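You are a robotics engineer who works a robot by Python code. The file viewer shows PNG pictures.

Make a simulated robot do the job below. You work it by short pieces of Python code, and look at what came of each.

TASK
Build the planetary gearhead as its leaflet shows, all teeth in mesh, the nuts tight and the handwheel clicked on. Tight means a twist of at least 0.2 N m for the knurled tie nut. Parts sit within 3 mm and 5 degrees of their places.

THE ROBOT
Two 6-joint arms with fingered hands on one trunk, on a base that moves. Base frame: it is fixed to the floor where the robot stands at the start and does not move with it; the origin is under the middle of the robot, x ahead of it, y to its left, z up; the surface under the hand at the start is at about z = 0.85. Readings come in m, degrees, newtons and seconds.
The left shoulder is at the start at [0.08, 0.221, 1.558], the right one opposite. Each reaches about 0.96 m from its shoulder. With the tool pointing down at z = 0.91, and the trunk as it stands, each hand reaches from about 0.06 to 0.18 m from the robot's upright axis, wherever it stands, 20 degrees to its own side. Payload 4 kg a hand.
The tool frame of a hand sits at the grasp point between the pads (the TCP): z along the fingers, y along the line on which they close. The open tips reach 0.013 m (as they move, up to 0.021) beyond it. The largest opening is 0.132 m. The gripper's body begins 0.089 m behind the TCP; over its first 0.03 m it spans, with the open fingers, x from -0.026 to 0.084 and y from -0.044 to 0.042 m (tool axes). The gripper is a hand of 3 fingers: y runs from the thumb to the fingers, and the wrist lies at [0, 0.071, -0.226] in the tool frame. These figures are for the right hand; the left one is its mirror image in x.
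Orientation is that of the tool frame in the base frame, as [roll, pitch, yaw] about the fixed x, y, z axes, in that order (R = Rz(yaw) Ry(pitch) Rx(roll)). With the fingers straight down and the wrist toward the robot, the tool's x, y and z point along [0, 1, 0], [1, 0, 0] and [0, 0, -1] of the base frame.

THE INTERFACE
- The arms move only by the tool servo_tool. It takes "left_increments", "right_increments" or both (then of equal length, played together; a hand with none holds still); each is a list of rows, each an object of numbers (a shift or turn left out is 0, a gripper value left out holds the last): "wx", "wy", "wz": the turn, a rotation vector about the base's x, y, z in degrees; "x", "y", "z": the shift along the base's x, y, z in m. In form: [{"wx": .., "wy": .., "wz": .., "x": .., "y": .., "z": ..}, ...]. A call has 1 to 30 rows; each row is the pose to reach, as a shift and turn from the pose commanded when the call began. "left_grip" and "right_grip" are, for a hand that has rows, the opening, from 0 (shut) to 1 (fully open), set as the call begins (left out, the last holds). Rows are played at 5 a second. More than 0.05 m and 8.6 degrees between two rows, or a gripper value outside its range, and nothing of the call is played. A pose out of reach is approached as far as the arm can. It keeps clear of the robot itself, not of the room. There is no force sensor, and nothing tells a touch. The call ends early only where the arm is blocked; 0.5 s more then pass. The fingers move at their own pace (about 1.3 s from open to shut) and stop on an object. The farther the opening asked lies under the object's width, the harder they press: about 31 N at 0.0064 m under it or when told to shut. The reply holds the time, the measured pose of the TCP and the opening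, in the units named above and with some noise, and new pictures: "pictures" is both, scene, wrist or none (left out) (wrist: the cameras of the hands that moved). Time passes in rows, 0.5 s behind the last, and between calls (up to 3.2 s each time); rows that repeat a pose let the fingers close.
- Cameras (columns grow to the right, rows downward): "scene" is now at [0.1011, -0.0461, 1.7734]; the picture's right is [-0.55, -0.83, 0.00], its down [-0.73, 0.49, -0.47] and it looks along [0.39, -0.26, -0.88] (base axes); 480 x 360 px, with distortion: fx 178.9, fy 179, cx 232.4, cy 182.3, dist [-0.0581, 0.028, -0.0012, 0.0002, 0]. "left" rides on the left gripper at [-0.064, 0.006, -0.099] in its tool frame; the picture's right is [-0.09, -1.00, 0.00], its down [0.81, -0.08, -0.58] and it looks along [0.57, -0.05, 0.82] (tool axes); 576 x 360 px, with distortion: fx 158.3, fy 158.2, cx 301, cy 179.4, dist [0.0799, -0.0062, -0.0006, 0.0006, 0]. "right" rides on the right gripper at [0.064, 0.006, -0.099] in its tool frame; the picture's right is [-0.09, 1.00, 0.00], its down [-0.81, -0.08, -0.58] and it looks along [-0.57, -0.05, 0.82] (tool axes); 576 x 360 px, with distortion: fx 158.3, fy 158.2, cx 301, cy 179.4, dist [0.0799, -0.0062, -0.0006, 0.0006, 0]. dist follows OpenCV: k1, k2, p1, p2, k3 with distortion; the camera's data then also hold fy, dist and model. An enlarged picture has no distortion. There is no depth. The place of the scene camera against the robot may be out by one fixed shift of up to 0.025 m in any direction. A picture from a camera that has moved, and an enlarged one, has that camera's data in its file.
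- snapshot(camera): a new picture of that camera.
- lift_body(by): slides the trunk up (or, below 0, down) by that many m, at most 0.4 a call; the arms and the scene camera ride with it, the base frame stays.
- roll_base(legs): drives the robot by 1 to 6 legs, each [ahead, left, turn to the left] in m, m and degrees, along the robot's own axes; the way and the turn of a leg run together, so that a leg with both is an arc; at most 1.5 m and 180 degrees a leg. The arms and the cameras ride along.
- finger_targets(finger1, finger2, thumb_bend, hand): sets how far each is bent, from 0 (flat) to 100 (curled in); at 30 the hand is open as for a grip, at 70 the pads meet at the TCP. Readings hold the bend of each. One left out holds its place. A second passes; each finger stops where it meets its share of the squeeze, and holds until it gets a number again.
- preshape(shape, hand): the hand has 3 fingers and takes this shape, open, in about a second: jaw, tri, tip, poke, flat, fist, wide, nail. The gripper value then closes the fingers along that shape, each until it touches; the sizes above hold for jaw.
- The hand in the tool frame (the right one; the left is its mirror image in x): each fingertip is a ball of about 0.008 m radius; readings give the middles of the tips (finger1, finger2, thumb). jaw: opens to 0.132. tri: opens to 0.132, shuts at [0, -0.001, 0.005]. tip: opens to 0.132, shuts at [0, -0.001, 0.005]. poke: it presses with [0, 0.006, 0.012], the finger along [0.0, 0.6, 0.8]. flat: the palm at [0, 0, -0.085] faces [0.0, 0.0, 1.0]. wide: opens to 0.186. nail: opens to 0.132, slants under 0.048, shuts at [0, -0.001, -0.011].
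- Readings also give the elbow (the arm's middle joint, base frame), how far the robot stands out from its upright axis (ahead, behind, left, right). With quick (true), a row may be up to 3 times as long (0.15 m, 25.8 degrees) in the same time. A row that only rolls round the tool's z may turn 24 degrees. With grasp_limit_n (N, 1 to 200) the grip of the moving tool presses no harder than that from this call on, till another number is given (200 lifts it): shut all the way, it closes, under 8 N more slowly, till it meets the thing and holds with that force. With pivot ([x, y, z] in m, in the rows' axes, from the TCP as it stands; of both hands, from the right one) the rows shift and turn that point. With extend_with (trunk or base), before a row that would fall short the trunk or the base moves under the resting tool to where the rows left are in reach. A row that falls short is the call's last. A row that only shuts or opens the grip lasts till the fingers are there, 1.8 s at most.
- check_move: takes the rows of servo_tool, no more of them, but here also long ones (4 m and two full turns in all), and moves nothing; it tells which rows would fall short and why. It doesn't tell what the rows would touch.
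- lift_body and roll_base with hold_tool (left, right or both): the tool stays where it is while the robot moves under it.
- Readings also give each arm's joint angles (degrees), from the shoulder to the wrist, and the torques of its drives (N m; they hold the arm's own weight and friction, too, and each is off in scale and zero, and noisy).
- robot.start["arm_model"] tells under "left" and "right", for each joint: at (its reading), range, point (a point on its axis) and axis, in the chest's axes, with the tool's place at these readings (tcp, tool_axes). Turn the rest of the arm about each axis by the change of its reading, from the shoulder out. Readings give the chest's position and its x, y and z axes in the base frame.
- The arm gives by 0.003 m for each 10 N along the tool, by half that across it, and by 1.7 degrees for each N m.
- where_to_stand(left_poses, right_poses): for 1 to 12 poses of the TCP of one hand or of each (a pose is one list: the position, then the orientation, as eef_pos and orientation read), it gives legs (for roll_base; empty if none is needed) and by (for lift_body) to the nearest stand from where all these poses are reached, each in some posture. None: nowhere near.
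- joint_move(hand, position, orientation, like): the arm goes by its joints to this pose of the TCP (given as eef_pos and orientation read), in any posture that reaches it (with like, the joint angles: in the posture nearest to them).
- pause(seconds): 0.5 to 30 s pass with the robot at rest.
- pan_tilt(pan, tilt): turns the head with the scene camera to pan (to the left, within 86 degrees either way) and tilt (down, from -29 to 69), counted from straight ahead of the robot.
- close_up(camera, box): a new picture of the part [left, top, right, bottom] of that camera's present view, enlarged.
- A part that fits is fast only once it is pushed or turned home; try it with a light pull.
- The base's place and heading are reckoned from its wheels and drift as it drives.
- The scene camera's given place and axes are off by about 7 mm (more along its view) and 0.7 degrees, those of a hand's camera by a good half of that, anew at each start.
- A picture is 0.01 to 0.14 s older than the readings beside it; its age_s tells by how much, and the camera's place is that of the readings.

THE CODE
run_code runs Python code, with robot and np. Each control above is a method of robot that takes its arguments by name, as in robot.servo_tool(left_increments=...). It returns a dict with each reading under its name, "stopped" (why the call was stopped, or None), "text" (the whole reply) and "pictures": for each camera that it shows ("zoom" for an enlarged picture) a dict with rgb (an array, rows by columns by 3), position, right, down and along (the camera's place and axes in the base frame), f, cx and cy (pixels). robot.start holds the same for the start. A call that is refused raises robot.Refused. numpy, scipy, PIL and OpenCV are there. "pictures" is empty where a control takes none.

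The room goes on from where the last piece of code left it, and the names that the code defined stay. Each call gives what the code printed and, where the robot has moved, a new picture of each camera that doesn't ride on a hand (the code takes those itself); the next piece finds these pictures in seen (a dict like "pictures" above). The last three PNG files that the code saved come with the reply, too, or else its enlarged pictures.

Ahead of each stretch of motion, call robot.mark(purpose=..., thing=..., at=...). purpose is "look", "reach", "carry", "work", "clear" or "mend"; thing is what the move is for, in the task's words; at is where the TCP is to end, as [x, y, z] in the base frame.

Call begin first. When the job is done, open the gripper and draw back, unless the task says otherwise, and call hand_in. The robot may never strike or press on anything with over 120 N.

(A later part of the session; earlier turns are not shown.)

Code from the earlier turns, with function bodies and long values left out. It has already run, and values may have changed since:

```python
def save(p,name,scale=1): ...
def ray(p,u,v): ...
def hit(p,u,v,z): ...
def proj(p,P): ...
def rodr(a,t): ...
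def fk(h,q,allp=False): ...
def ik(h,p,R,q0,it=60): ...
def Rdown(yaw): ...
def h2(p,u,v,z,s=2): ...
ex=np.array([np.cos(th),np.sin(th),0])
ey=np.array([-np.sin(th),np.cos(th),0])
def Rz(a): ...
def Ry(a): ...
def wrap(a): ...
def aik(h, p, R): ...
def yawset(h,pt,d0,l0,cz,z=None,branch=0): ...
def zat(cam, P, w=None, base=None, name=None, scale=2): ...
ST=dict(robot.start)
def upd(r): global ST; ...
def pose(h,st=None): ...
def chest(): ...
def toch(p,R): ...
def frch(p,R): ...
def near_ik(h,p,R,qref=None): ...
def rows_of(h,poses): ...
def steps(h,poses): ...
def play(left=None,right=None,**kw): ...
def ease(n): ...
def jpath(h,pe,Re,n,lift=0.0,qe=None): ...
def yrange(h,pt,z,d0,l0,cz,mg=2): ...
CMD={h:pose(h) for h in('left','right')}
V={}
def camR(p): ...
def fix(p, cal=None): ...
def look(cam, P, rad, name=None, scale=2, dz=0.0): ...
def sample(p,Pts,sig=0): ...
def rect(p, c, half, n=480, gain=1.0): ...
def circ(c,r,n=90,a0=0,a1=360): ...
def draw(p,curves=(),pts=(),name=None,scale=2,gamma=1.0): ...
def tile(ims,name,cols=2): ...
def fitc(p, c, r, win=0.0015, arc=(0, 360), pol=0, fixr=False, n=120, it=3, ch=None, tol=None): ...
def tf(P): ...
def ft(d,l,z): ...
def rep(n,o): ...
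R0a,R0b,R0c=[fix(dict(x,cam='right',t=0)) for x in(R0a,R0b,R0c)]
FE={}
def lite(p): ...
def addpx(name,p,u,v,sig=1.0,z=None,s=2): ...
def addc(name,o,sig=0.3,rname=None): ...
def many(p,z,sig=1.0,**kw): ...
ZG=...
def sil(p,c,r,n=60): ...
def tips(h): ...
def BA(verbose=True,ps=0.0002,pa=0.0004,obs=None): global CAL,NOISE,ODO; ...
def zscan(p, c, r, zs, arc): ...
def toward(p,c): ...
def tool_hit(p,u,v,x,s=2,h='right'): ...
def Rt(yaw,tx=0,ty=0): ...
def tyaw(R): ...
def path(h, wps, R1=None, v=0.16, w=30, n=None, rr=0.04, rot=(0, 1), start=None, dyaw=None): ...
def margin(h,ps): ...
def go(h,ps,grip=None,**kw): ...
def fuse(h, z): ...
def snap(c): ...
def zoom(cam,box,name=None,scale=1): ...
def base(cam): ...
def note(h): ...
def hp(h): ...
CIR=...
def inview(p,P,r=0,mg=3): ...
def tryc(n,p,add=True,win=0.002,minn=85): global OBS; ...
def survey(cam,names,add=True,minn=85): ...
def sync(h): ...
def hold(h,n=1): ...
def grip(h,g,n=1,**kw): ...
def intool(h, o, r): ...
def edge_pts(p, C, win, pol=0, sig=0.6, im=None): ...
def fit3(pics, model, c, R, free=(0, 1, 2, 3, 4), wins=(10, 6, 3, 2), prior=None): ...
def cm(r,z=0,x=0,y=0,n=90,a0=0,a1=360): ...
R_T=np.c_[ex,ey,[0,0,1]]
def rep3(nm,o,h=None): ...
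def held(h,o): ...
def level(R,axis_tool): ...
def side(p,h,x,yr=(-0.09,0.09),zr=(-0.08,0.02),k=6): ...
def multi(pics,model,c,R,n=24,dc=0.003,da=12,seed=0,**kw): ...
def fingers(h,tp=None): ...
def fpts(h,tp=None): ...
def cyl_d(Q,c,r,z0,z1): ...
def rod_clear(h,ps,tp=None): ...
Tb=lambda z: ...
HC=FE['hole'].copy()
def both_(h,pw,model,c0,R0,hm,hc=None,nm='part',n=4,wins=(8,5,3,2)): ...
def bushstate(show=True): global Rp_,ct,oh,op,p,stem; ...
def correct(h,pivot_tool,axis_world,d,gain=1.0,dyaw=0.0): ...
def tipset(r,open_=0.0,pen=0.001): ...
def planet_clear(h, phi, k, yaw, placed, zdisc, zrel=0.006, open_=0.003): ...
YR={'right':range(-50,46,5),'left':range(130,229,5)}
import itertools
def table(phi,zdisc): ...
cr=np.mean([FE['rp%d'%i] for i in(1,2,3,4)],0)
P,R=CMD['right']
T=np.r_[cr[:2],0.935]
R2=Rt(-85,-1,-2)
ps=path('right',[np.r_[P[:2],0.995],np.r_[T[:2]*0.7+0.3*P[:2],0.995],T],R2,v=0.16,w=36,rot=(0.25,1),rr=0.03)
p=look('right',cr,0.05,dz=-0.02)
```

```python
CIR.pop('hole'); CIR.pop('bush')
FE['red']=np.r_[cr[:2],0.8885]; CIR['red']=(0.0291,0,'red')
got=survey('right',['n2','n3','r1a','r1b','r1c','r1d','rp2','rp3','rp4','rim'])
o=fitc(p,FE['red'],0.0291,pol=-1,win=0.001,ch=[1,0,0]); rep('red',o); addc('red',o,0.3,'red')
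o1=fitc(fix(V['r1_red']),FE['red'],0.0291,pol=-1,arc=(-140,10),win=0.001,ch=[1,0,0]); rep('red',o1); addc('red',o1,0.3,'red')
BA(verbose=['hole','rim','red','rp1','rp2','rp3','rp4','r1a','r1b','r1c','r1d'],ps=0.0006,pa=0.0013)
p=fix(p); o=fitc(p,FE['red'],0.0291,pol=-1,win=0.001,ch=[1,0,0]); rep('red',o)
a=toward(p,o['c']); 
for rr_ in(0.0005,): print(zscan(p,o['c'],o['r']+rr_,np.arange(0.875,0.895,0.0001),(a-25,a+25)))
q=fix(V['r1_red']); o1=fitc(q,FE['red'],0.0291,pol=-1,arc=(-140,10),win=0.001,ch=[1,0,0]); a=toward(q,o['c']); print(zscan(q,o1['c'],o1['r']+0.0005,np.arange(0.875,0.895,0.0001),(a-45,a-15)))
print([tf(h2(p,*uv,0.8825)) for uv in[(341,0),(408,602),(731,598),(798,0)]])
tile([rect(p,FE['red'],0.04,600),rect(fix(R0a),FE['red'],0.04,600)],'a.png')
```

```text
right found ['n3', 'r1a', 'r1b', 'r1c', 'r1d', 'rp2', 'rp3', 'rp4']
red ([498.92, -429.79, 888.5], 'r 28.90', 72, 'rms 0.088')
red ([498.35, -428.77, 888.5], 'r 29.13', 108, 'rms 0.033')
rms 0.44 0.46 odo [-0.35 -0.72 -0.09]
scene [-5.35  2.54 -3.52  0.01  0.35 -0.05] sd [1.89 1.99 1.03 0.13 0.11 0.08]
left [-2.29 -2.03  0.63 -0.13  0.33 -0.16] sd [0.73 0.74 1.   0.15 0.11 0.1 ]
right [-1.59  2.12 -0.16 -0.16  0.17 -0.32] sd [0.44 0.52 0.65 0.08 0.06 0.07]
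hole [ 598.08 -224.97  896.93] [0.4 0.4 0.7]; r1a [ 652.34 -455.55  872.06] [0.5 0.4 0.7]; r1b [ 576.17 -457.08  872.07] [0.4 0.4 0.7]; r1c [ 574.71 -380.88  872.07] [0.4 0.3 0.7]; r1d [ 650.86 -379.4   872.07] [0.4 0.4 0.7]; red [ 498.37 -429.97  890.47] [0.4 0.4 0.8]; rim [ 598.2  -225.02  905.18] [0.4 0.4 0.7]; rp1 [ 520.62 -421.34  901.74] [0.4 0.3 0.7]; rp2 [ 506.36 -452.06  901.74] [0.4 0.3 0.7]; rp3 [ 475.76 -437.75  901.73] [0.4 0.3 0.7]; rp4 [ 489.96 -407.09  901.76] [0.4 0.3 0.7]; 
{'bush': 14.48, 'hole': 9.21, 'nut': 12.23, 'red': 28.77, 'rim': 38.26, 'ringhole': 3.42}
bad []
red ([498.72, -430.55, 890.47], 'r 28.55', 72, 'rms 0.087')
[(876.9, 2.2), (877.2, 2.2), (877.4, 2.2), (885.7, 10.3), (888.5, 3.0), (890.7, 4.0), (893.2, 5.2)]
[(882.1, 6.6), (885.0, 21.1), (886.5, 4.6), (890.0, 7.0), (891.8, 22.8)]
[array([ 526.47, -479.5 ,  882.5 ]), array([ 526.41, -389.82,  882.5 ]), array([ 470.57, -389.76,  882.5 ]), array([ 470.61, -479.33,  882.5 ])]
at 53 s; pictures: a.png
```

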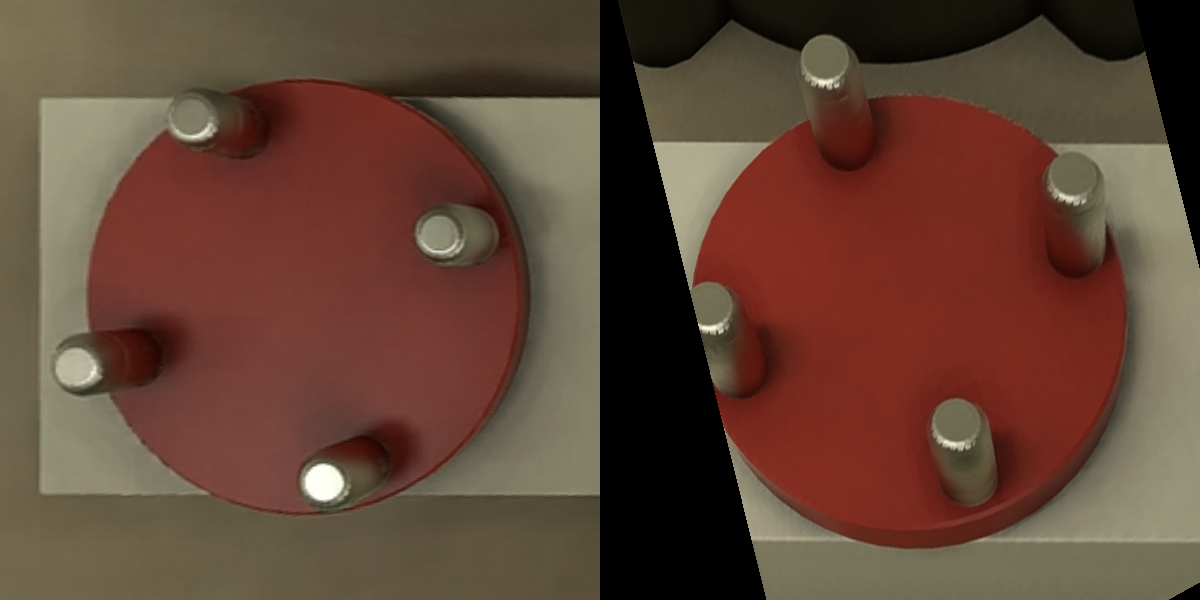

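```python
cr=np.mean([FE['rp%d'%i] for i in(1,2,3,4)],0); phi=np.mean([wrap(np.degrees(np.arctan2((FE['rp%d'%i]-cr)@ey,(FE['rp%d'%i]-cr)@ex))+90*(i-1)) for i in(1,2,3,4)]); print(tf(cr),phi,[np.linalg.norm(FE['rp%d'%i]-cr) for i in(1,2,3,4)])
PINXY=[(0.024*np.cos(a),0.024*np.sin(a)) for a in np.arange(4)*np.pi/2]
PINS=[(cm(0.00235,0,x,y,n=30),0) for x,y in PINXY]
ims=[]
for q in(p,fix(V['r1_red']),fix(R0a)):
    o=fit3([q],PINS,cr,Rz(np.radians(phi))@R_T,free=(0,1,2,5),wins=(10,5,2)); rep3('pins',o); c=o['c']; a=toward(q,c)
    pb=c+o['R']@np.array([*PINXY[3],0]); ab=toward(q,pb)
    print(' pin base',[(round(z-c[2]*1e3,1),s) for z,s in zscan(q,pb,0.0035,np.arange(0.88,0.897,0.0001),(ab-40,ab+40))])
    for r_ in(0.029,0.0295,0.030): print(' near side',r_,[(round(z-c[2]*1e3,1),s) for z,s in zscan(q,c,r_,np.arange(0.875,0.895,0.0001),(a-15,a+15))])
    ims.append(draw(q,[circ(c+[0,0,-0.0135],0.0292,180),circ(c+[0,0,-0.019],0.0295,180)]+[circ(c+o['R']@np.array([x,y,-0.0135]),0.0035,40) for x,y in PINXY]))
ims[0].save('a.png'); ims[2].save('b.png')
```

```text
[ 498.18 -429.56  901.74] 20.065988267751706 [np.float64(0.023900893698775797), np.float64(0.02394409251399746), np.float64(0.023863673202686612), np.float64(0.02392639416183373)]
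pins [498.56, -429.51, 900.85] tilt(d,l) [0. 0.] yaw 20.03 n 85/120 rms 0.28
 pin base [(np.float64(-18.3), 2.6), (np.float64(-14.0), 12.1), (np.float64(-11.7), 3.1), (np.float64(-9.5), 4.3), (np.float64(-7.6), 3.9)]
 near side 0.029 [(np.float64(-19.5), 10.8), (np.float64(-17.0), 2.8), (np.float64(-14.6), 3.9), (np.float64(-11.9), 5.1)]
 near side 0.0295 [(np.float64(-17.5), 10.9), (np.float64(-12.5), 3.9), (np.float64(-10.0), 5.2)]
 near side 0.03 [(np.float64(-24.4), 2.7), (np.float64(-15.4), 11.0), (np.float64(-12.0), 3.0), (np.float64(-10.6), 3.9), (np.float64(-8.0), 5.2)]
pins [498.35, -429.26, 901.09] tilt(d,l) [0. 0.] yaw 20.03 n 87/120 rms 0.35
 pin base [(np.float64(-13.2), 26.0), (np.float64(-11.3), 7.0), (np.float64(-9.4), 7.2), (np.float64(-4.4), 6.1)]
 near side 0.029 [(np.float64(-22.5), 9.6), (np.float64(-20.6), 10.0), (np.float64(-18.7), 18.5), (np.float64(-13.7), 8.5), (np.float64(-12.0), 29.3), (np.float64(-9.7), 6.4)]
 near side 0.0295 [(np.float64(-21.5), 9.6), (np.float64(-19.5), 10.1), (np.float64(-17.6), 18.6), (np.float64(-12.6), 8.5), (np.float64(-10.9), 29.4), (np.float64(-8.6), 6.7)]
 near side 0.03 [(np.float64(-20.5), 9.6), (np.float64(-20.2), 9.6), (np.float64(-20.0), 9.7), (np.float64(-18.4), 10.2), (np.float64(-16.4), 18.7), (np.float64(-11.4), 8.5), (np.float64(-9.8), 29.4), (np.float64(-7.4), 7.0)]
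pins [498.31, -430.22, 901.3] tilt(d,l) [0. 0.] yaw 19.76 n 33/120 rms 0.38
 pin base [(np.float64(-13.2), 14.3), (np.float64(-11.5), 4.3), (np.float64(-10.3), 4.9)]
 near side 0.029 [(np.float64(-19.4), 42.4), (np.float64(-14.4), 16.2), (np.float64(-13.0), 12.6)]
 near side 0.0295 [(np.float64(-18.4), 43.0), (np.float64(-13.5), 16.1), (np.float64(-12.0), 12.6)]
 near side 0.03 [(np.float64(-17.5), 42.9), (np.float64(-12.5), 15.9), (np.float64(-11.1), 12.7)]
at 53 s; pictures: a.png, b.png
```

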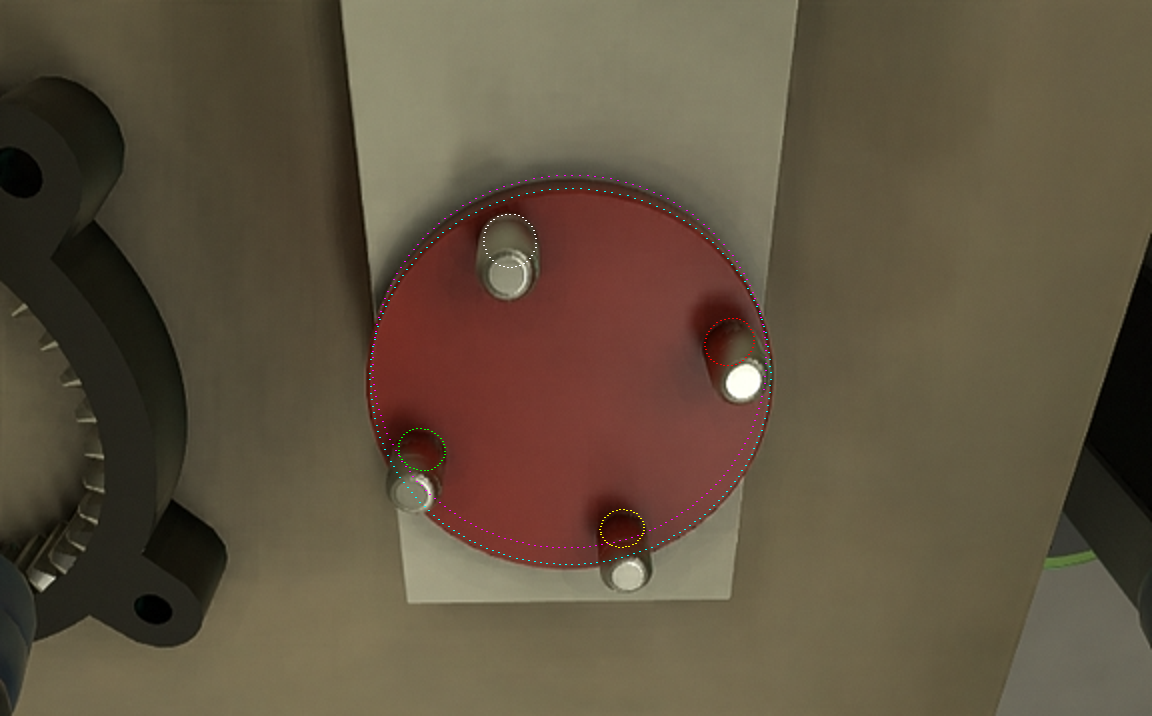

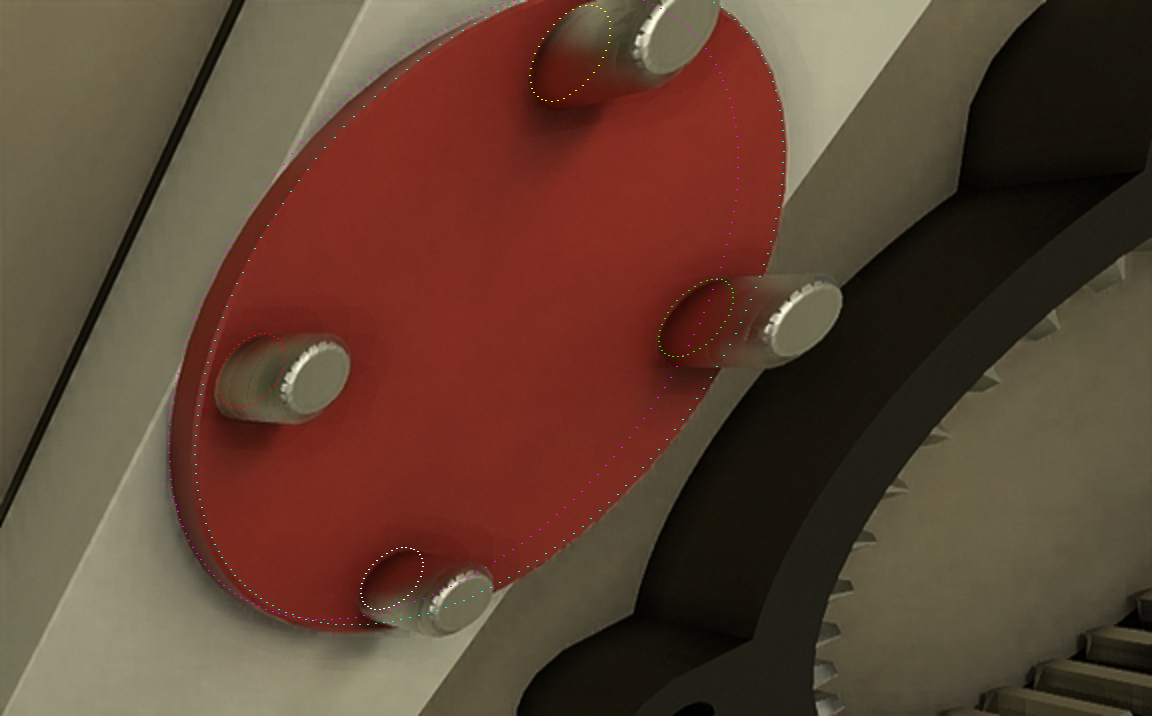

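```python
RED=[(cm(0.0292,0,n=120),0)]+[(cm(0.00235,0.0127,x,y,n=30),0) for x,y in PINXY]
Rred=Rz(np.radians(phi))@R_T
o=fit3([p],RED,cr-[0,0,0.0127],Rred,free=(0,1,2,5),wins=(8,4,2)); rep3('red',o,'right')
sync('right'); R=Rt(-85,-1,-2); T=o['c']-[0,0,0.003]-R@np.array([0.002,0.0003,0.0044])
r=go('right',path('right',[T],R,v=0.05),grip=0.55); print(ST['right_fingertips'])
p=look('right',o['c'],0.05); o=fit3([p],RED,o['c'],Rred,free=(0,1,2,5),wins=(10,4,2)); rep3('red',o,'right')
def tiprel(h,o):
    P,R=hp(h)
    for f in ST[h+'_fingertips']:
        v=o['R'].T@(P+R@np.array(f)-o['c']); print('tip r %.1f z %.1f'%(np.hypot(v[0],v[1])*1e3,v[2]*1e3),end='; ')
    print()
tiprel('right',o); draw(p,o['curves'],name='a.png')
```

```text
red [498.56, -429.41, 888.48] tilt(d,l) [0. 0.] yaw 20.48 n 145/240 rms 0.43 | in tool [ 0.81 -0.91 47.74] axis [-2.13  1.09]
rows 7 margin (5.4, 1.7) step [0.009 0.031]
right t 54.6 pos [ 0.3321 -0.5663  0.889 ] ori [179.3, 1.8, -104.0] err mm [-0.3  0.3 -0.9] deg [-0.27 -0.24 -0.01] open 0.0716
[[0.0121, 0.0439, 0.0047], [-0.0124, 0.0446, 0.0051], [-0.0001, -0.0449, 0.0034]]
red [498.0, -430.18, 888.87] tilt(d,l) [0. 0.] yaw 20.23 n 129/240 rms 0.32 | in tool [ 3.18 -0.07  0.43] axis [-1.84  0.72]
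tip r 44.9 z -4.0; tip r 47.4 z -3.6; tip r 44.9 z -3.4;
at 55 s; pictures: scene, a.png
```

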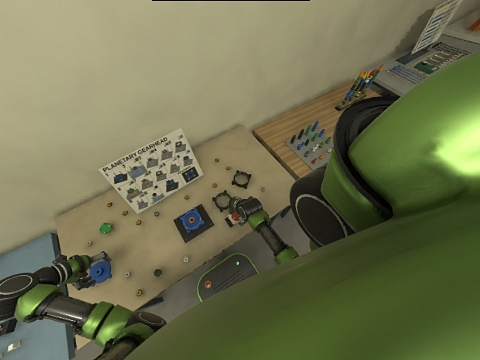

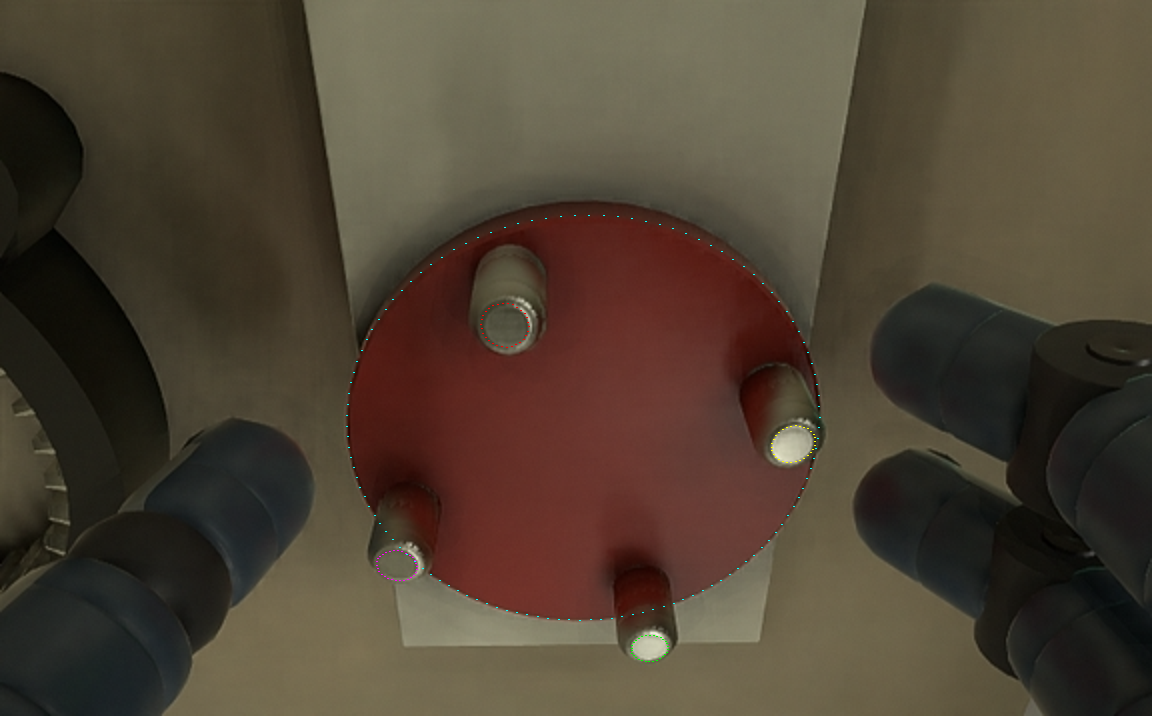

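```python
P,R=CMD['right']; T=(P+R@np.array([0.0008,0,-0.0004]),R)
r=go('right',[T]*4,grip=0.0,grasp_limit_n=14); print(ST['right_fingertips'])
p=look('right',o['c'],0.05); o=fit3([p],RED,o['c'],o['R'],free=(0,1,2,3,4,5),wins=(8,4,2)); rep3('red',o,'right'); tiprel('right',o); draw(p,o['curves'],name='a.png')
```

```text
rows 4 margin (6.1, 1.6) step [0.001 0.   ]
right t 56.2 pos [ 0.3322 -0.5677  0.8908] ori [179.2, 1.8, -104.0] err mm [-0.  -0.3  0.5] deg [-0.24 -0.15 -0.01] open 0.0517
[[0.0123, 0.0351, 0.0043], [-0.0118, 0.0333, 0.0042], [0.0006, -0.0327, 0.0033]]
red [497.21, -430.09, 889.95] tilt(d,l) [-0.32 -0.63] yaw 19.70 n 136/240 rms 0.36 | in tool [2.09 1.34 0.35] axis [-1.19  1.15]
tip r 35.3 z -3.5; tip r 34.9 z -2.9; tip r 34.0 z -3.6;
at 56 s; pictures: scene, a.png
```

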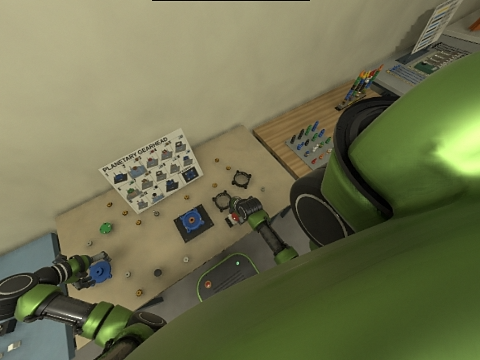

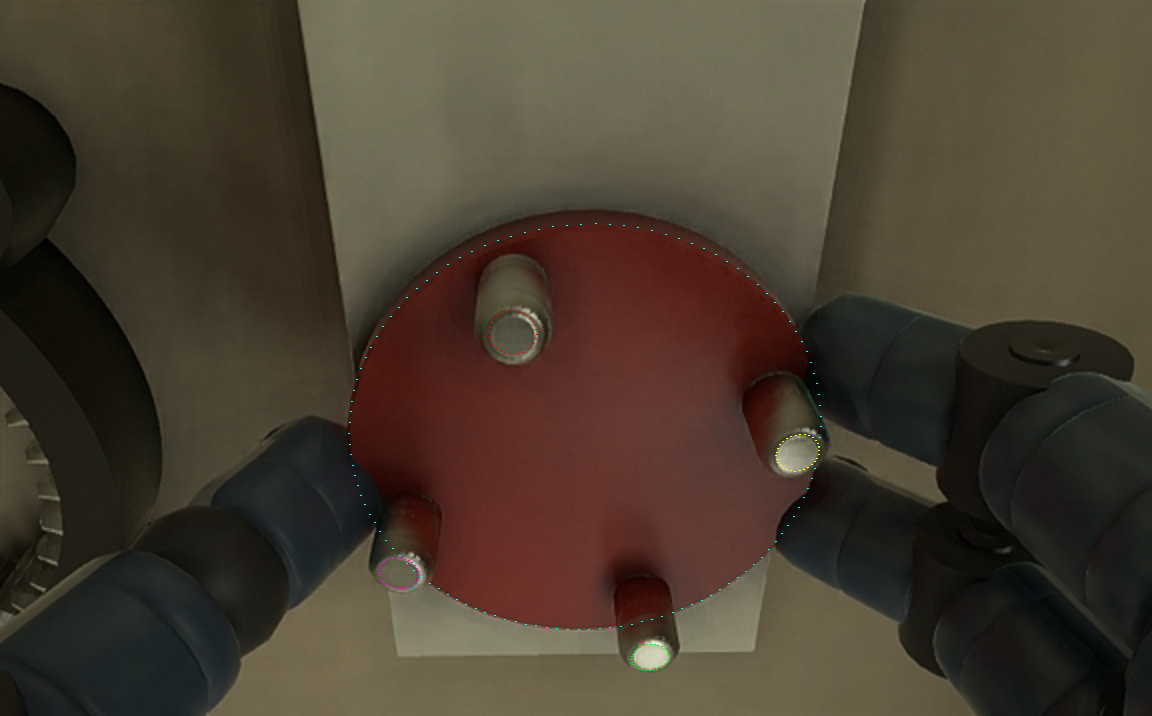

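```python
ct,Rp_=held('right',o)
robot.mark(purpose='carry',thing='red planet carrier',at=[0.492,-0.407,0.92])
P,R=CMD['right']; r=go('right',path('right',[P+[0,0,0.042]],v=0.04)); print(ST['right_fingertips'])
P,R=hp('right'); p=look('right',P+R@ct,0.05); o=fit3([p],RED,P+R@ct,R@Rp_,free=(0,1,2,3,4,5),wins=(12,8,4,2)); rep3('red',o,'right'); tiprel('right',o); draw(p,o['curves'],name='a.png')
look('left',o['c']-[0,0,0.015],0.04,'b.png')
```

```text
rows 8 margin (4.5, 1.4) step [0.007 0.   ]
right t 58.2 pos [ 0.3311 -0.5674  0.9315] ori [179.3, 1.8, -104.0] err mm [-1.1  0.  -0.8] deg [-0.27 -0.24 -0.01] open 0.0511
[[0.0113, 0.0343, 0.0049], [-0.0118, 0.0333, 0.0042], [0.0007, -0.034, 0.0033]]
red [497.04, -430.38, 931.08] tilt(d,l) [-0.83 -1.37] yaw 19.88 n 141/240 rms 0.34 | in tool [2.38 0.81 0.66] axis [-0.5   1.59]
tip r 34.8 z -3.4; tip r 35.5 z -2.5; tip r 34.8 z -3.6;
at 58 s; pictures: scene, a.png, b.png
```

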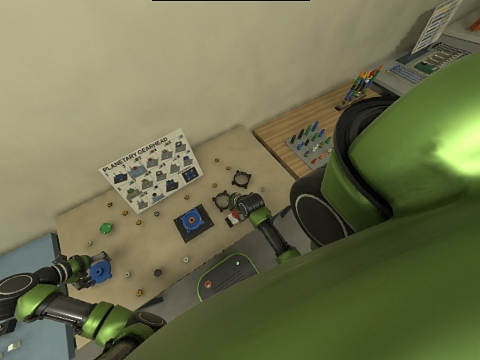

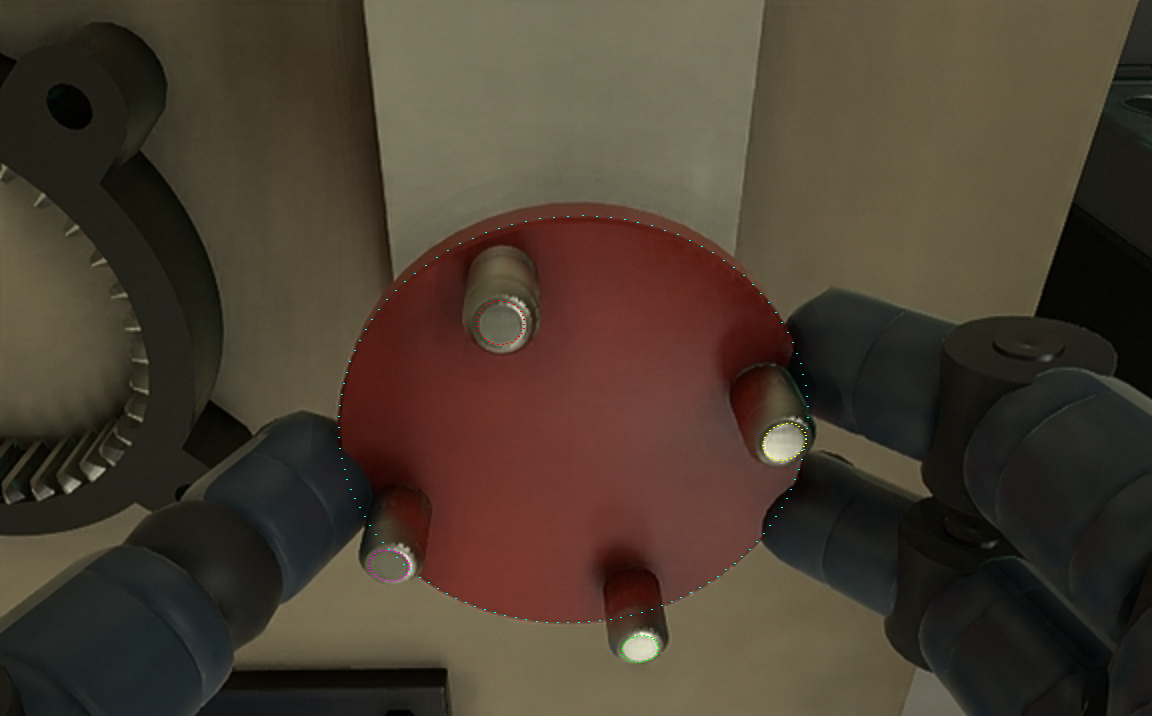

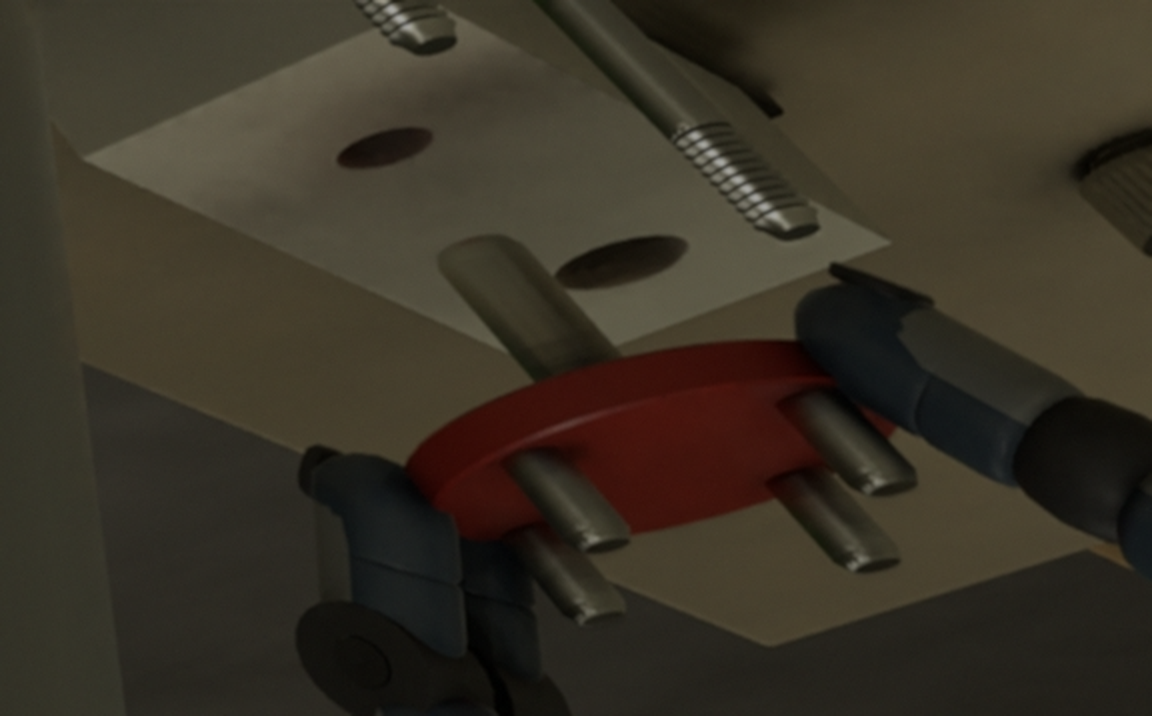

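```python
best=[]
for rd in(0.0290,0.0292,0.0294,0.0296):
    for hpn in(0.012,0.0125,0.013):
        M=[(cm(rd,0,n=120),0)]+[(cm(0.0024,hpn,x,y,n=30),0) for x,y in PINXY]
        oo=fit3([p],M,o['c'],o['R'],free=(0,1,2,3,4,5),wins=(3,2)); best.append((oo['n'],round(oo['rms'],2),rd,hpn,tf(oo['c']).tolist(),np.degrees(oo['R'][:,2]@np.c_[ex,ey]).round(2).tolist()))
for b_ in sorted(best,reverse=True)[:6]: print(b_)
pl=look('left',o['c']-[0,0,0.015],0.04)
cur=[o['c']+M@o['R'].T for M in(cm(0.0295,0,n=200),cm(0.0295,-0.006,n=200),cm(0.006,-0.030),cm(0.006,-0.034))]+[circ(ft(498.2,-429.6,882.6),0.007)]
draw(pl,cur+o['curves'][1:],name='a.png',gamma=0.7)
ct,Rp_=held('right',o)
for yaw in range(-16,-3,2):
    R2=level(Rt(yaw),Rp_[:,2]); print(yaw,rod_clear('right',[(np.r_[HC[:2],z]-R2@ct,R2) for z in np.arange(0.915,0.99,0.01)]),rod_clear('right',[(np.r_[HC[:2],z]-R2@ct,R2) for z in np.arange(0.915,0.99,0.01)],tipset(0.0295,0.004)[0]),end=' | ')
```

```text
(154, 0.33, 0.0294, 0.0125, [496.96, -430.11, 930.79], [-0.91, -1.09])
(153, 0.35, 0.0296, 0.013, [496.98, -429.61, 929.92], [-0.9, -1.21])
(146, 0.33, 0.0296, 0.0125, [496.94, -429.74, 930.25], [-0.8, -0.98])
(144, 0.33, 0.0292, 0.0125, [497.04, -430.5, 931.35], [-1.05, -1.06])
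(143, 0.36, 0.0294, 0.013, [496.99, -429.96, 930.4], [-1.12, -1.4])
(143, 0.33, 0.0292, 0.012, [497.01, -430.68, 931.81], [-0.75, -0.65])
-16 -1.3 -0.5 | -14 0.5 1.3 | -12 2.3 3.0 | -10 4.0 4.7 | -8 5.8 6.4 | -6 7.5 8.0 | -4 9.1 9.6 |
at 58 s; pictures: a.png
```

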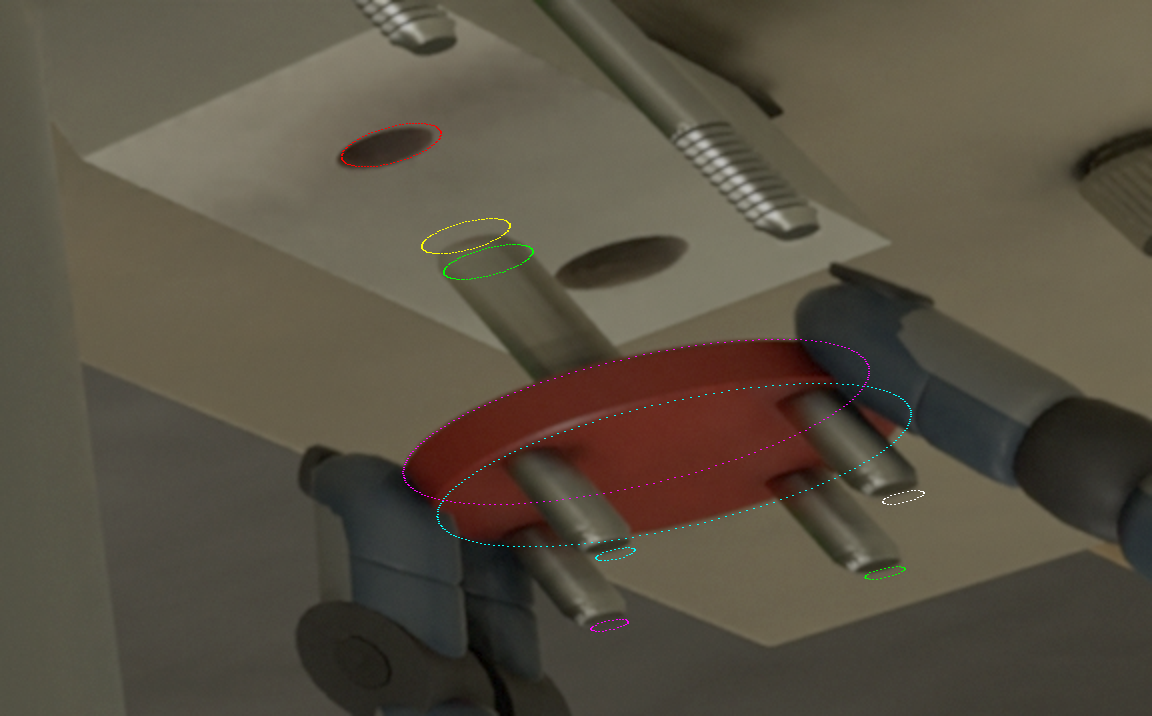

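```python
RED=[(cm(0.02945,0,n=120),0)]+[(cm(0.0024,0.0123,x,y,n=30),0) for x,y in PINXY]
o=fit3([p],RED,o['c'],o['R'],free=(0,1,2,3,4,5),wins=(3,2)); rep3('red',o,'right'); ct,Rp_=held('right',o)
sync('right'); P,R=CMD['right']; R2=level(Rt(-10),Rp_[:,2]); Tb=lambda z:np.r_[HC[:2],z]-R2@ct
ps=path('right',[np.r_[P[:2]*0.75+0.25*Tb(0)[:2],0.995],Tb(1.0),Tb(0.940)],R2,v=0.12,w=36,rot=(0.0,0.7),rr=0.03)
print(rod_clear('right',ps),min((cyl_d((p_+R_@ct)[None]-[0,0,0.006],FE[n],0.033,0.9,0.9635)).min() for p_,R_ in ps for n in ZG['t']),min((cyl_d((p_+R_@ct)[None]-[0,0,0.031],FE[n],0.009,0.9,0.9635)).min() for p_,R_ in ps for n in ZG['t']),margin('right',ps))
robot.mark(purpose='carry',thing='red planet carrier',at=[float(x) for x in Tb(0.917)])
r=go('right',ps)
HOUSE2=[(cm(0.03825,0.0082,n=140),0),(cm(0.0465,0.0082,n=140),0)]
P,R=hp('right'); p=look('right',P+R@ct,0.065); o=fit3([p],RED,P+R@ct,R@Rp_,free=(0,1,2,3,4,5),wins=(8,4,2)); rep3('red',o,'right')
oh=fit3([p],HOUSE2[:1],HC,R_T,free=(0,1,2),wins=(12,8,4,2)); rep3('house',oh)
draw(p,o['curves']+oh['curves']+[circ(oh['c']+[0,0,0.0082],0.0465,200)],name='a.png',gamma=0.7)
pl=look('left',HC+[0,0,0.02],0.04); draw(pl,[o['c']+M@o['R'].T for M in(cm(0.0295,0,n=200),cm(0.006,-0.030))]+[circ(HC+[0,0,0.008],0.00708),circ(HC+[0,0,0.008],0.0145)],name='b.png',gamma=0.7)
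```

```text
red [496.96, -430.1, 930.84] tilt(d,l) [-0.9  -0.84] yaw 19.78 n 152/240 rms 0.34 | in tool [2.1  0.86 0.92] axis [-1.03  1.62]
4.7 0.020457302331369324 0.011529559171886852 (5.0, 4.9)
rows 20 margin (5.0, 4.9) step [0.02  7.138]
right t 62.5 pos [ 0.491  -0.4044  0.9411] ori [177.9, 1.1, -29.6] err mm [0.1 1.  0.2] deg [-0.39  0.29 -0.58] open 0.051
red [598.28, -224.47, 940.62] tilt(d,l) [0.43 0.42] yaw 94.18 n 117/240 rms 0.38 | in tool [3.11 0.92 0.61] axis [-0.7   1.55]
house [596.28, -224.31, 896.09] tilt(d,l) [0. 0.] yaw 0.00 n 81/140 rms 0.23
at 63 s; pictures: scene, a.png, b.png
```

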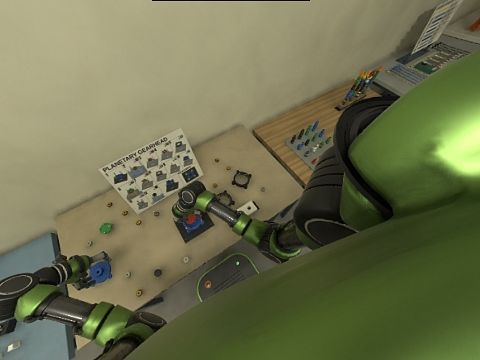

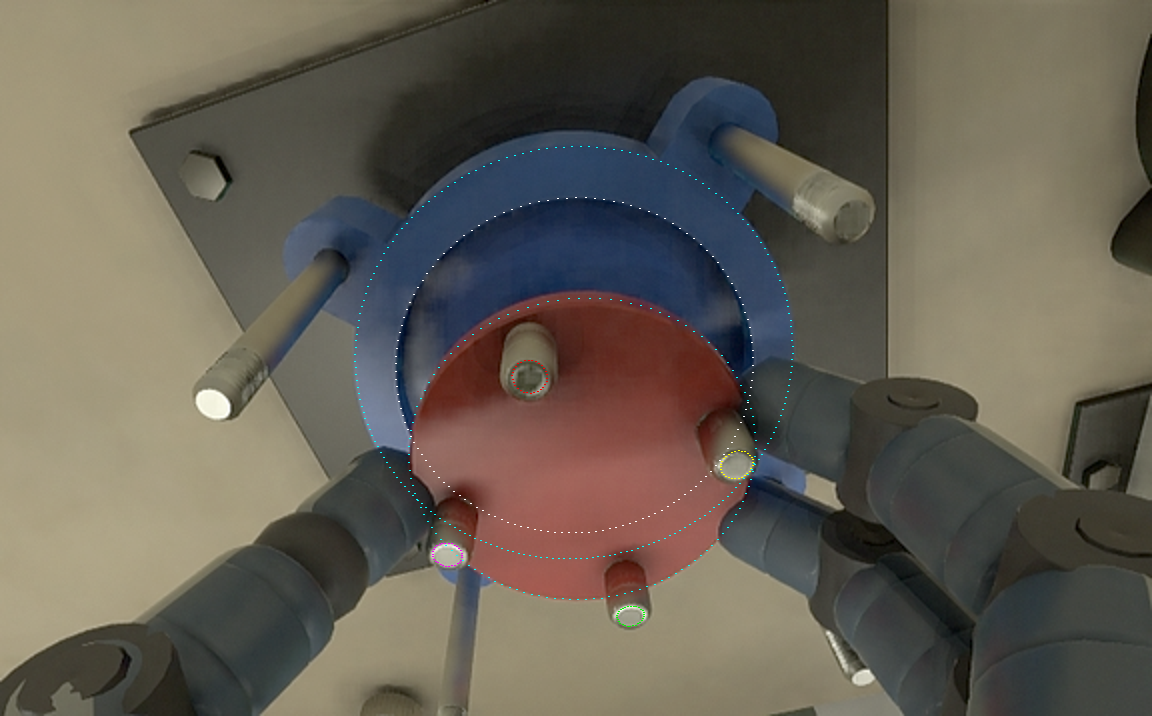

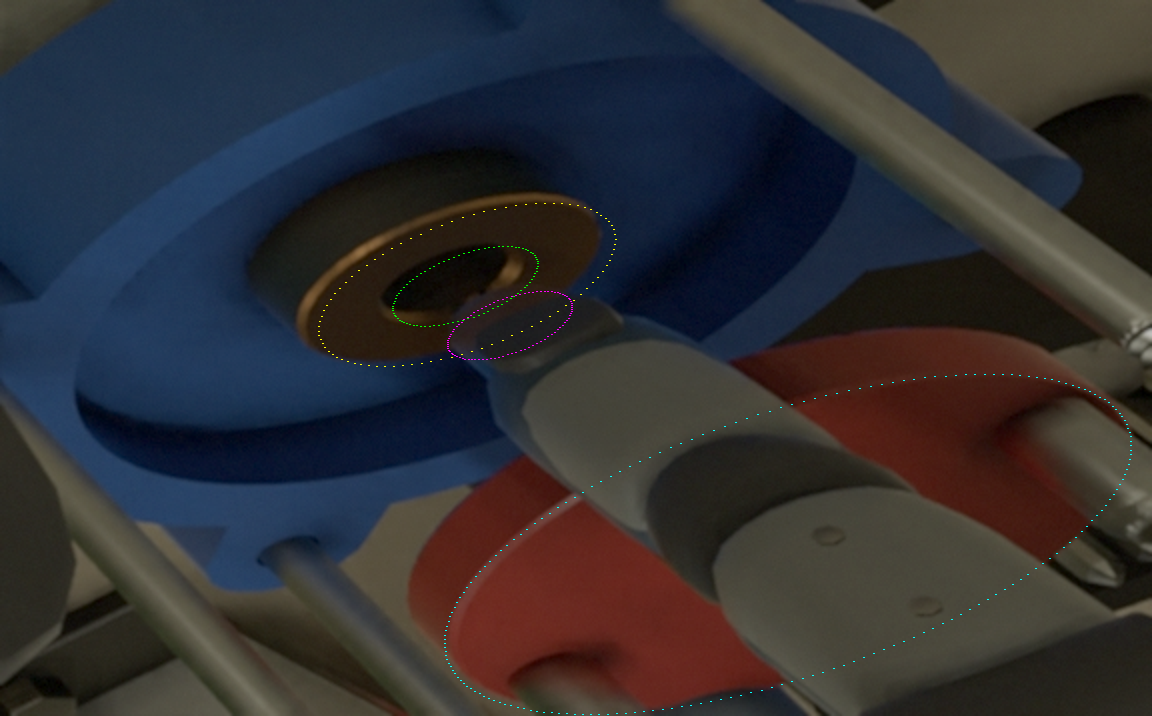

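```python
RODXY=[(0.054*np.cos(a),0.054*np.sin(a)) for a in np.pi/4+np.arange(4)*np.pi/2]
def rodpics(cam,ks=range(4)):
    b=base(cam); out=[]
    for k in ks:
        c=HC+R_T@np.array([*RODXY[k],0.0663])
        if inview(b,c,0.003):
            q=look(cam,c,0.005); f=fitc(q,c,0.002,pol=0,win=0.0015); 
            if f and f['n']>70 and abs(f['r']-0.002)<0.0002: out.append((k,f))
    return out
rp=rodpics('right')
for k,f in rp: print(k,tf(f['c'])-tf(HC+R_T@np.array([*RODXY[k],0.0663])),round(f['r']*1e3,3),f['n'])
pz=look('right',o['c'],0.04); o=fit3([pz],RED,o['c'],o['R'],free=(0,1,2,3,4,5),wins=(6,3,2)); rep3('red',o,'right')
ph=look('right',HC+[0,0,0.008],0.05); oh=fit3([ph],HOUSE2,oh['c'],R_T,free=(0,1,2),wins=(6,3,2)); rep3('house',oh)
ob=fit3([pl],[(cm(0.0145),0),(cm(0.00708),0)],HC+[0,0,0.008],R_T,free=(0,1),wins=(12,6,3,2)); rep3('bush L',ob)
RS=[(cm(0.02945,0,n=120),0),(cm(0.0297,-0.0055,n=50,a0=40,a1=160),0)]
pl2=look('left',o['c'],0.04); ol=fit3([pl2],RS,o['c'],R_T,free=(0,1),wins=(8,4,2)); rep3('red L',ol)
tile([draw(pz,o['curves'],scale=1),draw(ph,oh['curves'],scale=1),draw(pl,ob['curves'],scale=1),draw(pl2,ol['curves'],scale=1)],'a.png')
```

```text
red [598.66, -224.33, 941.38] tilt(d,l) [0.11 1.1 ] yaw 94.52 n 106/240 rms 0.34 | in tool [ 3.43  0.74 -0.17] axis [-1.14  0.94]
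house [596.4, -224.41, 897.31] tilt(d,l) [0. 0.] yaw 0.00 n 90/280 rms 0.37
bush L [597.56, -222.63, 904.99] tilt(d,l) [0. 0.] yaw 0.00 n 125/180 rms 0.29
red L [599.15, -222.59, 941.38] tilt(d,l) [0. 0.] yaw 0.00 n 38/170 rms 0.47
at 63 s; pictures: a.png
```

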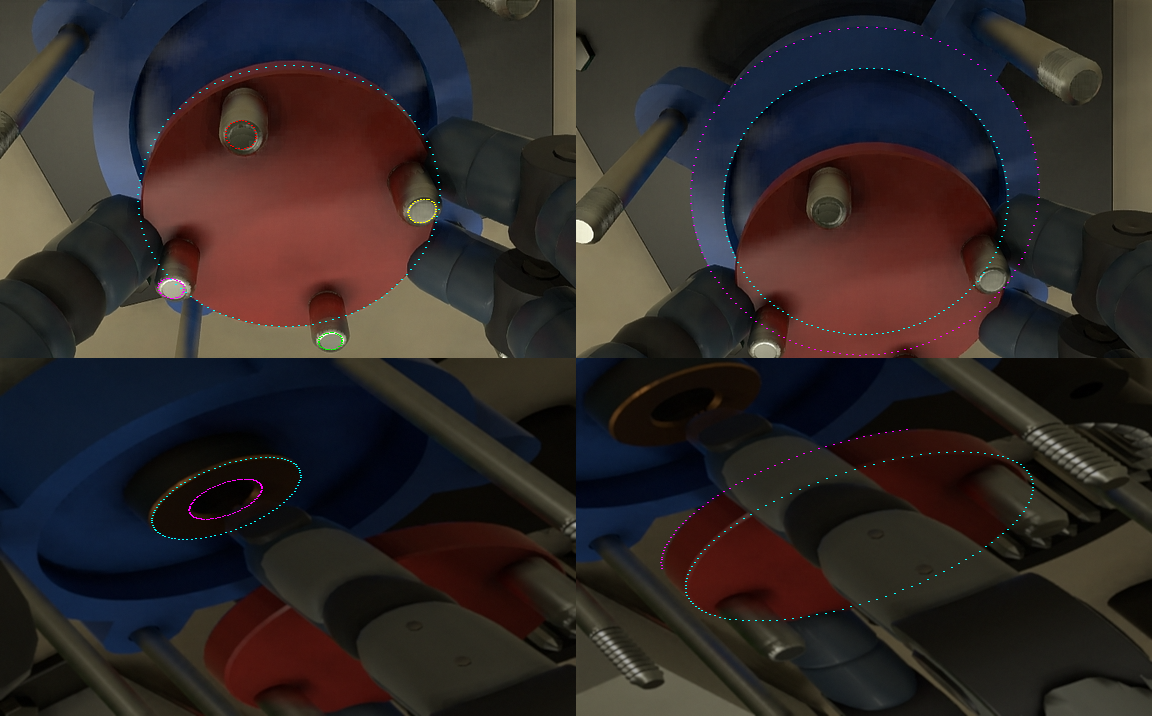

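```python
def redstate():
    global o,oh,ct,Rp_,p
    P,R=hp('right'); p=look('right',P+R@ct,0.05); o=fit3([p],RED,P+R@ct,R@Rp_,free=(0,1,2,3,4,5),wins=(8,4,2)); rep3('red',o,'right')
    oh=fit3([p],HOUSE2,HC,R_T,free=(0,1,2),wins=(12,8,4,2)); rep3('house',oh)
    print('shaft end - bush top',tf(o['c']-0.031*o['R'][:,2])-tf(oh['c']+[0,0,0.008]),'hand-house',tf(P)-tf(oh['c']),'cmd',tf(CMD['right'][0]),ST['right_joint torques'])
    pl=look('left',HC+[0,0,0.02],0.04); tile([draw(p,o['curves']+oh['curves'],gamma=0.7),draw(pl,gamma=0.6)],'a.png',1)
P,R=CMD['right']; d=-0.0016*ex
r=go('right',[(P+d+[0,0,z],R) for z in(-0.0005,-0.002,-0.004,-0.006,-0.0075,-0.008)]); redstate()
```

```text
rows 6 margin (41.2, 1.6) step [0.002 0.   ]
right t 63.9 pos [ 0.4908 -0.4053  0.9343] ori [178.0, 1.0, -29.5] err mm [ 1.4 -0.4  1.4] deg [-0.35  0.16 -0.48] open 0.051
red [597.96, -224.44, 933.11] tilt(d,l) [1.05 0.4 ] yaw 94.49 n 132/240 rms 0.34 | in tool [2.41 0.78 1.28] axis [-0.02  1.42]
house [597.38, -224.26, 898.37] tilt(d,l) [0. 0.] yaw 0.00 n 105/280 rms 0.41
shaft end - bush top [ 0.01 -0.39 -4.25] hand-house [-1.62  1.07 36.04] cmd [ 594.58 -223.52  932.94] [0.81, 6.76, -1.05, 7.58, 0.25, 0.36, -0.27]
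at 64 s; pictures: scene, a.png
```

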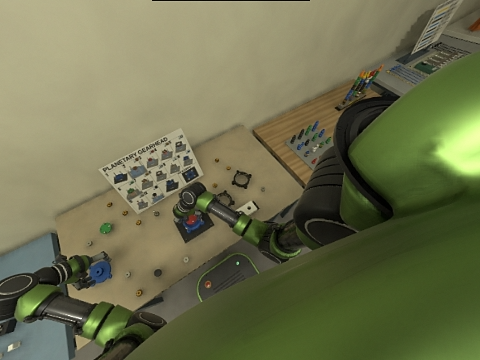

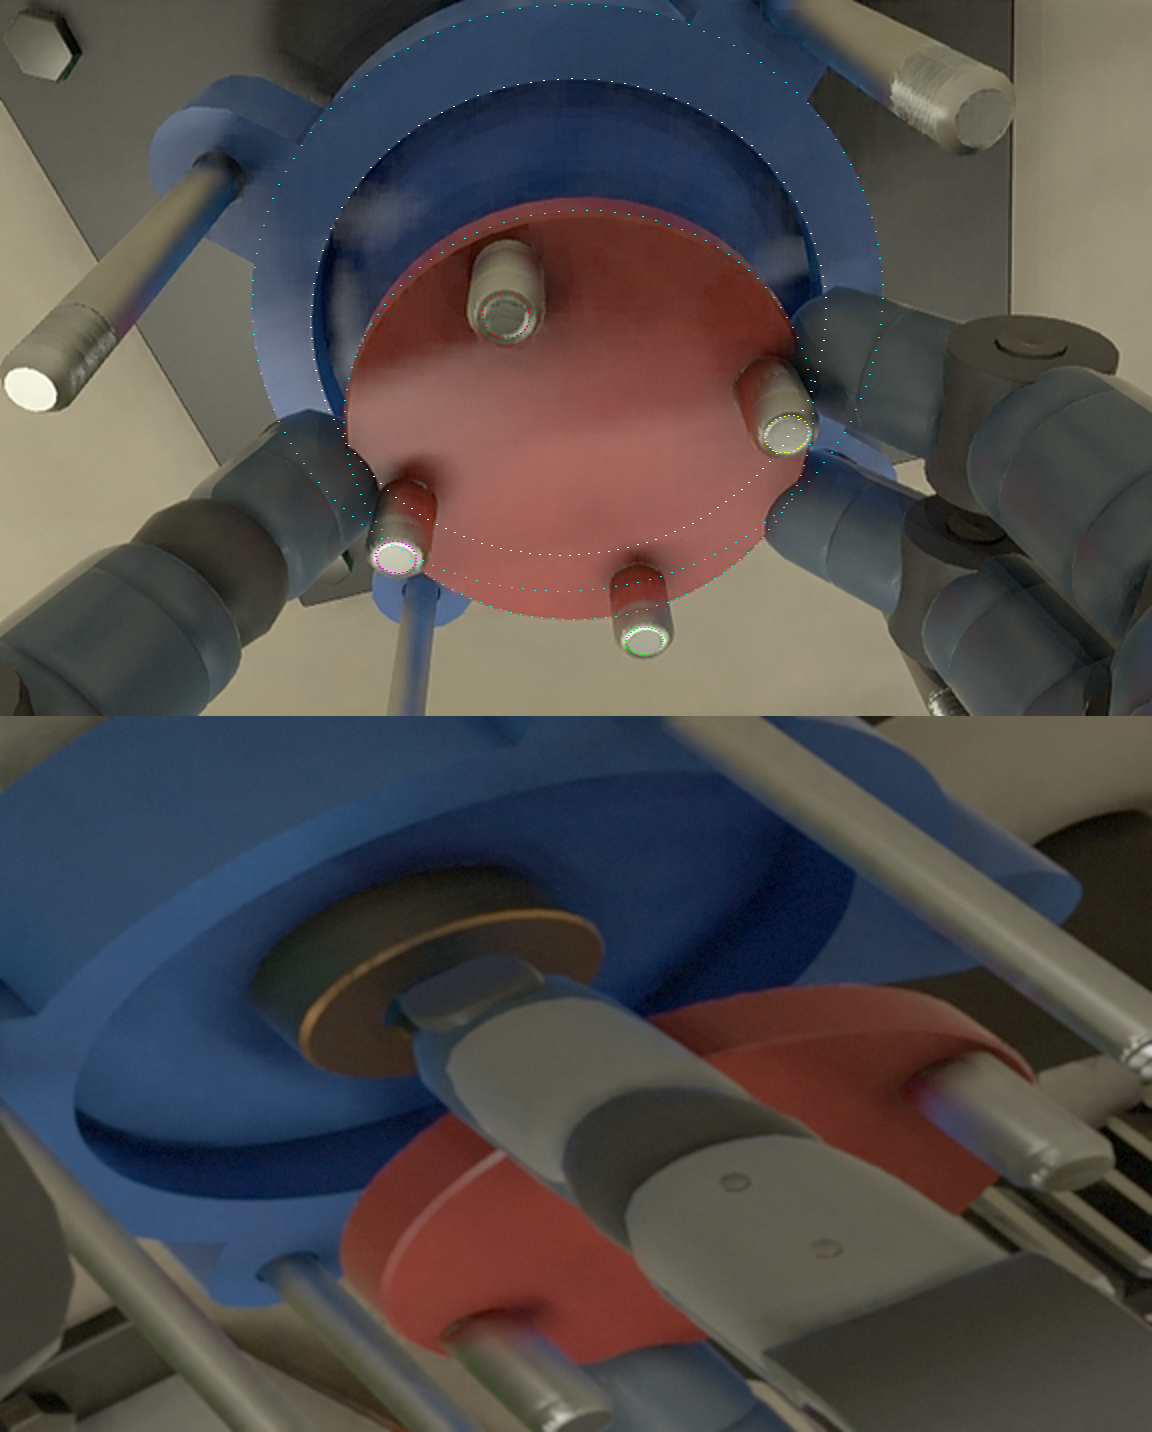

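```python
P,R=CMD['right']
r=go('right',path('right',[P+[0,0,-0.012]],v=0.02)); redstate()
```

```text
rows 5 margin (42.4, 1.7) step [0.003 0.   ]
right t 65.2 pos [ 0.4911 -0.405   0.9213] ori [178.0, 1.0, -29.5] err mm [ 1.7 -0.1  0.4] deg [-0.35  0.16 -0.48] open 0.051
red [597.87, -224.3, 920.2] tilt(d,l) [1.7  0.19] yaw 94.58 n 148/240 rms 0.31 | in tool [2.37 0.72 1.27] axis [0.66 1.47]
house [596.94, -223.95, 896.37] tilt(d,l) [0. 0.] yaw 0.00 n 99/280 rms 0.27
shaft end - bush top [ 1.000e-02 -4.600e-01 -1.516e+01] hand-house [-1.24  0.83 25.11] cmd [ 594.58 -223.52  920.94] [1.37, 7.03, -0.97, 7.36, -0.03, 0.43, -0.39]
at 65 s; pictures: scene, a.png
```

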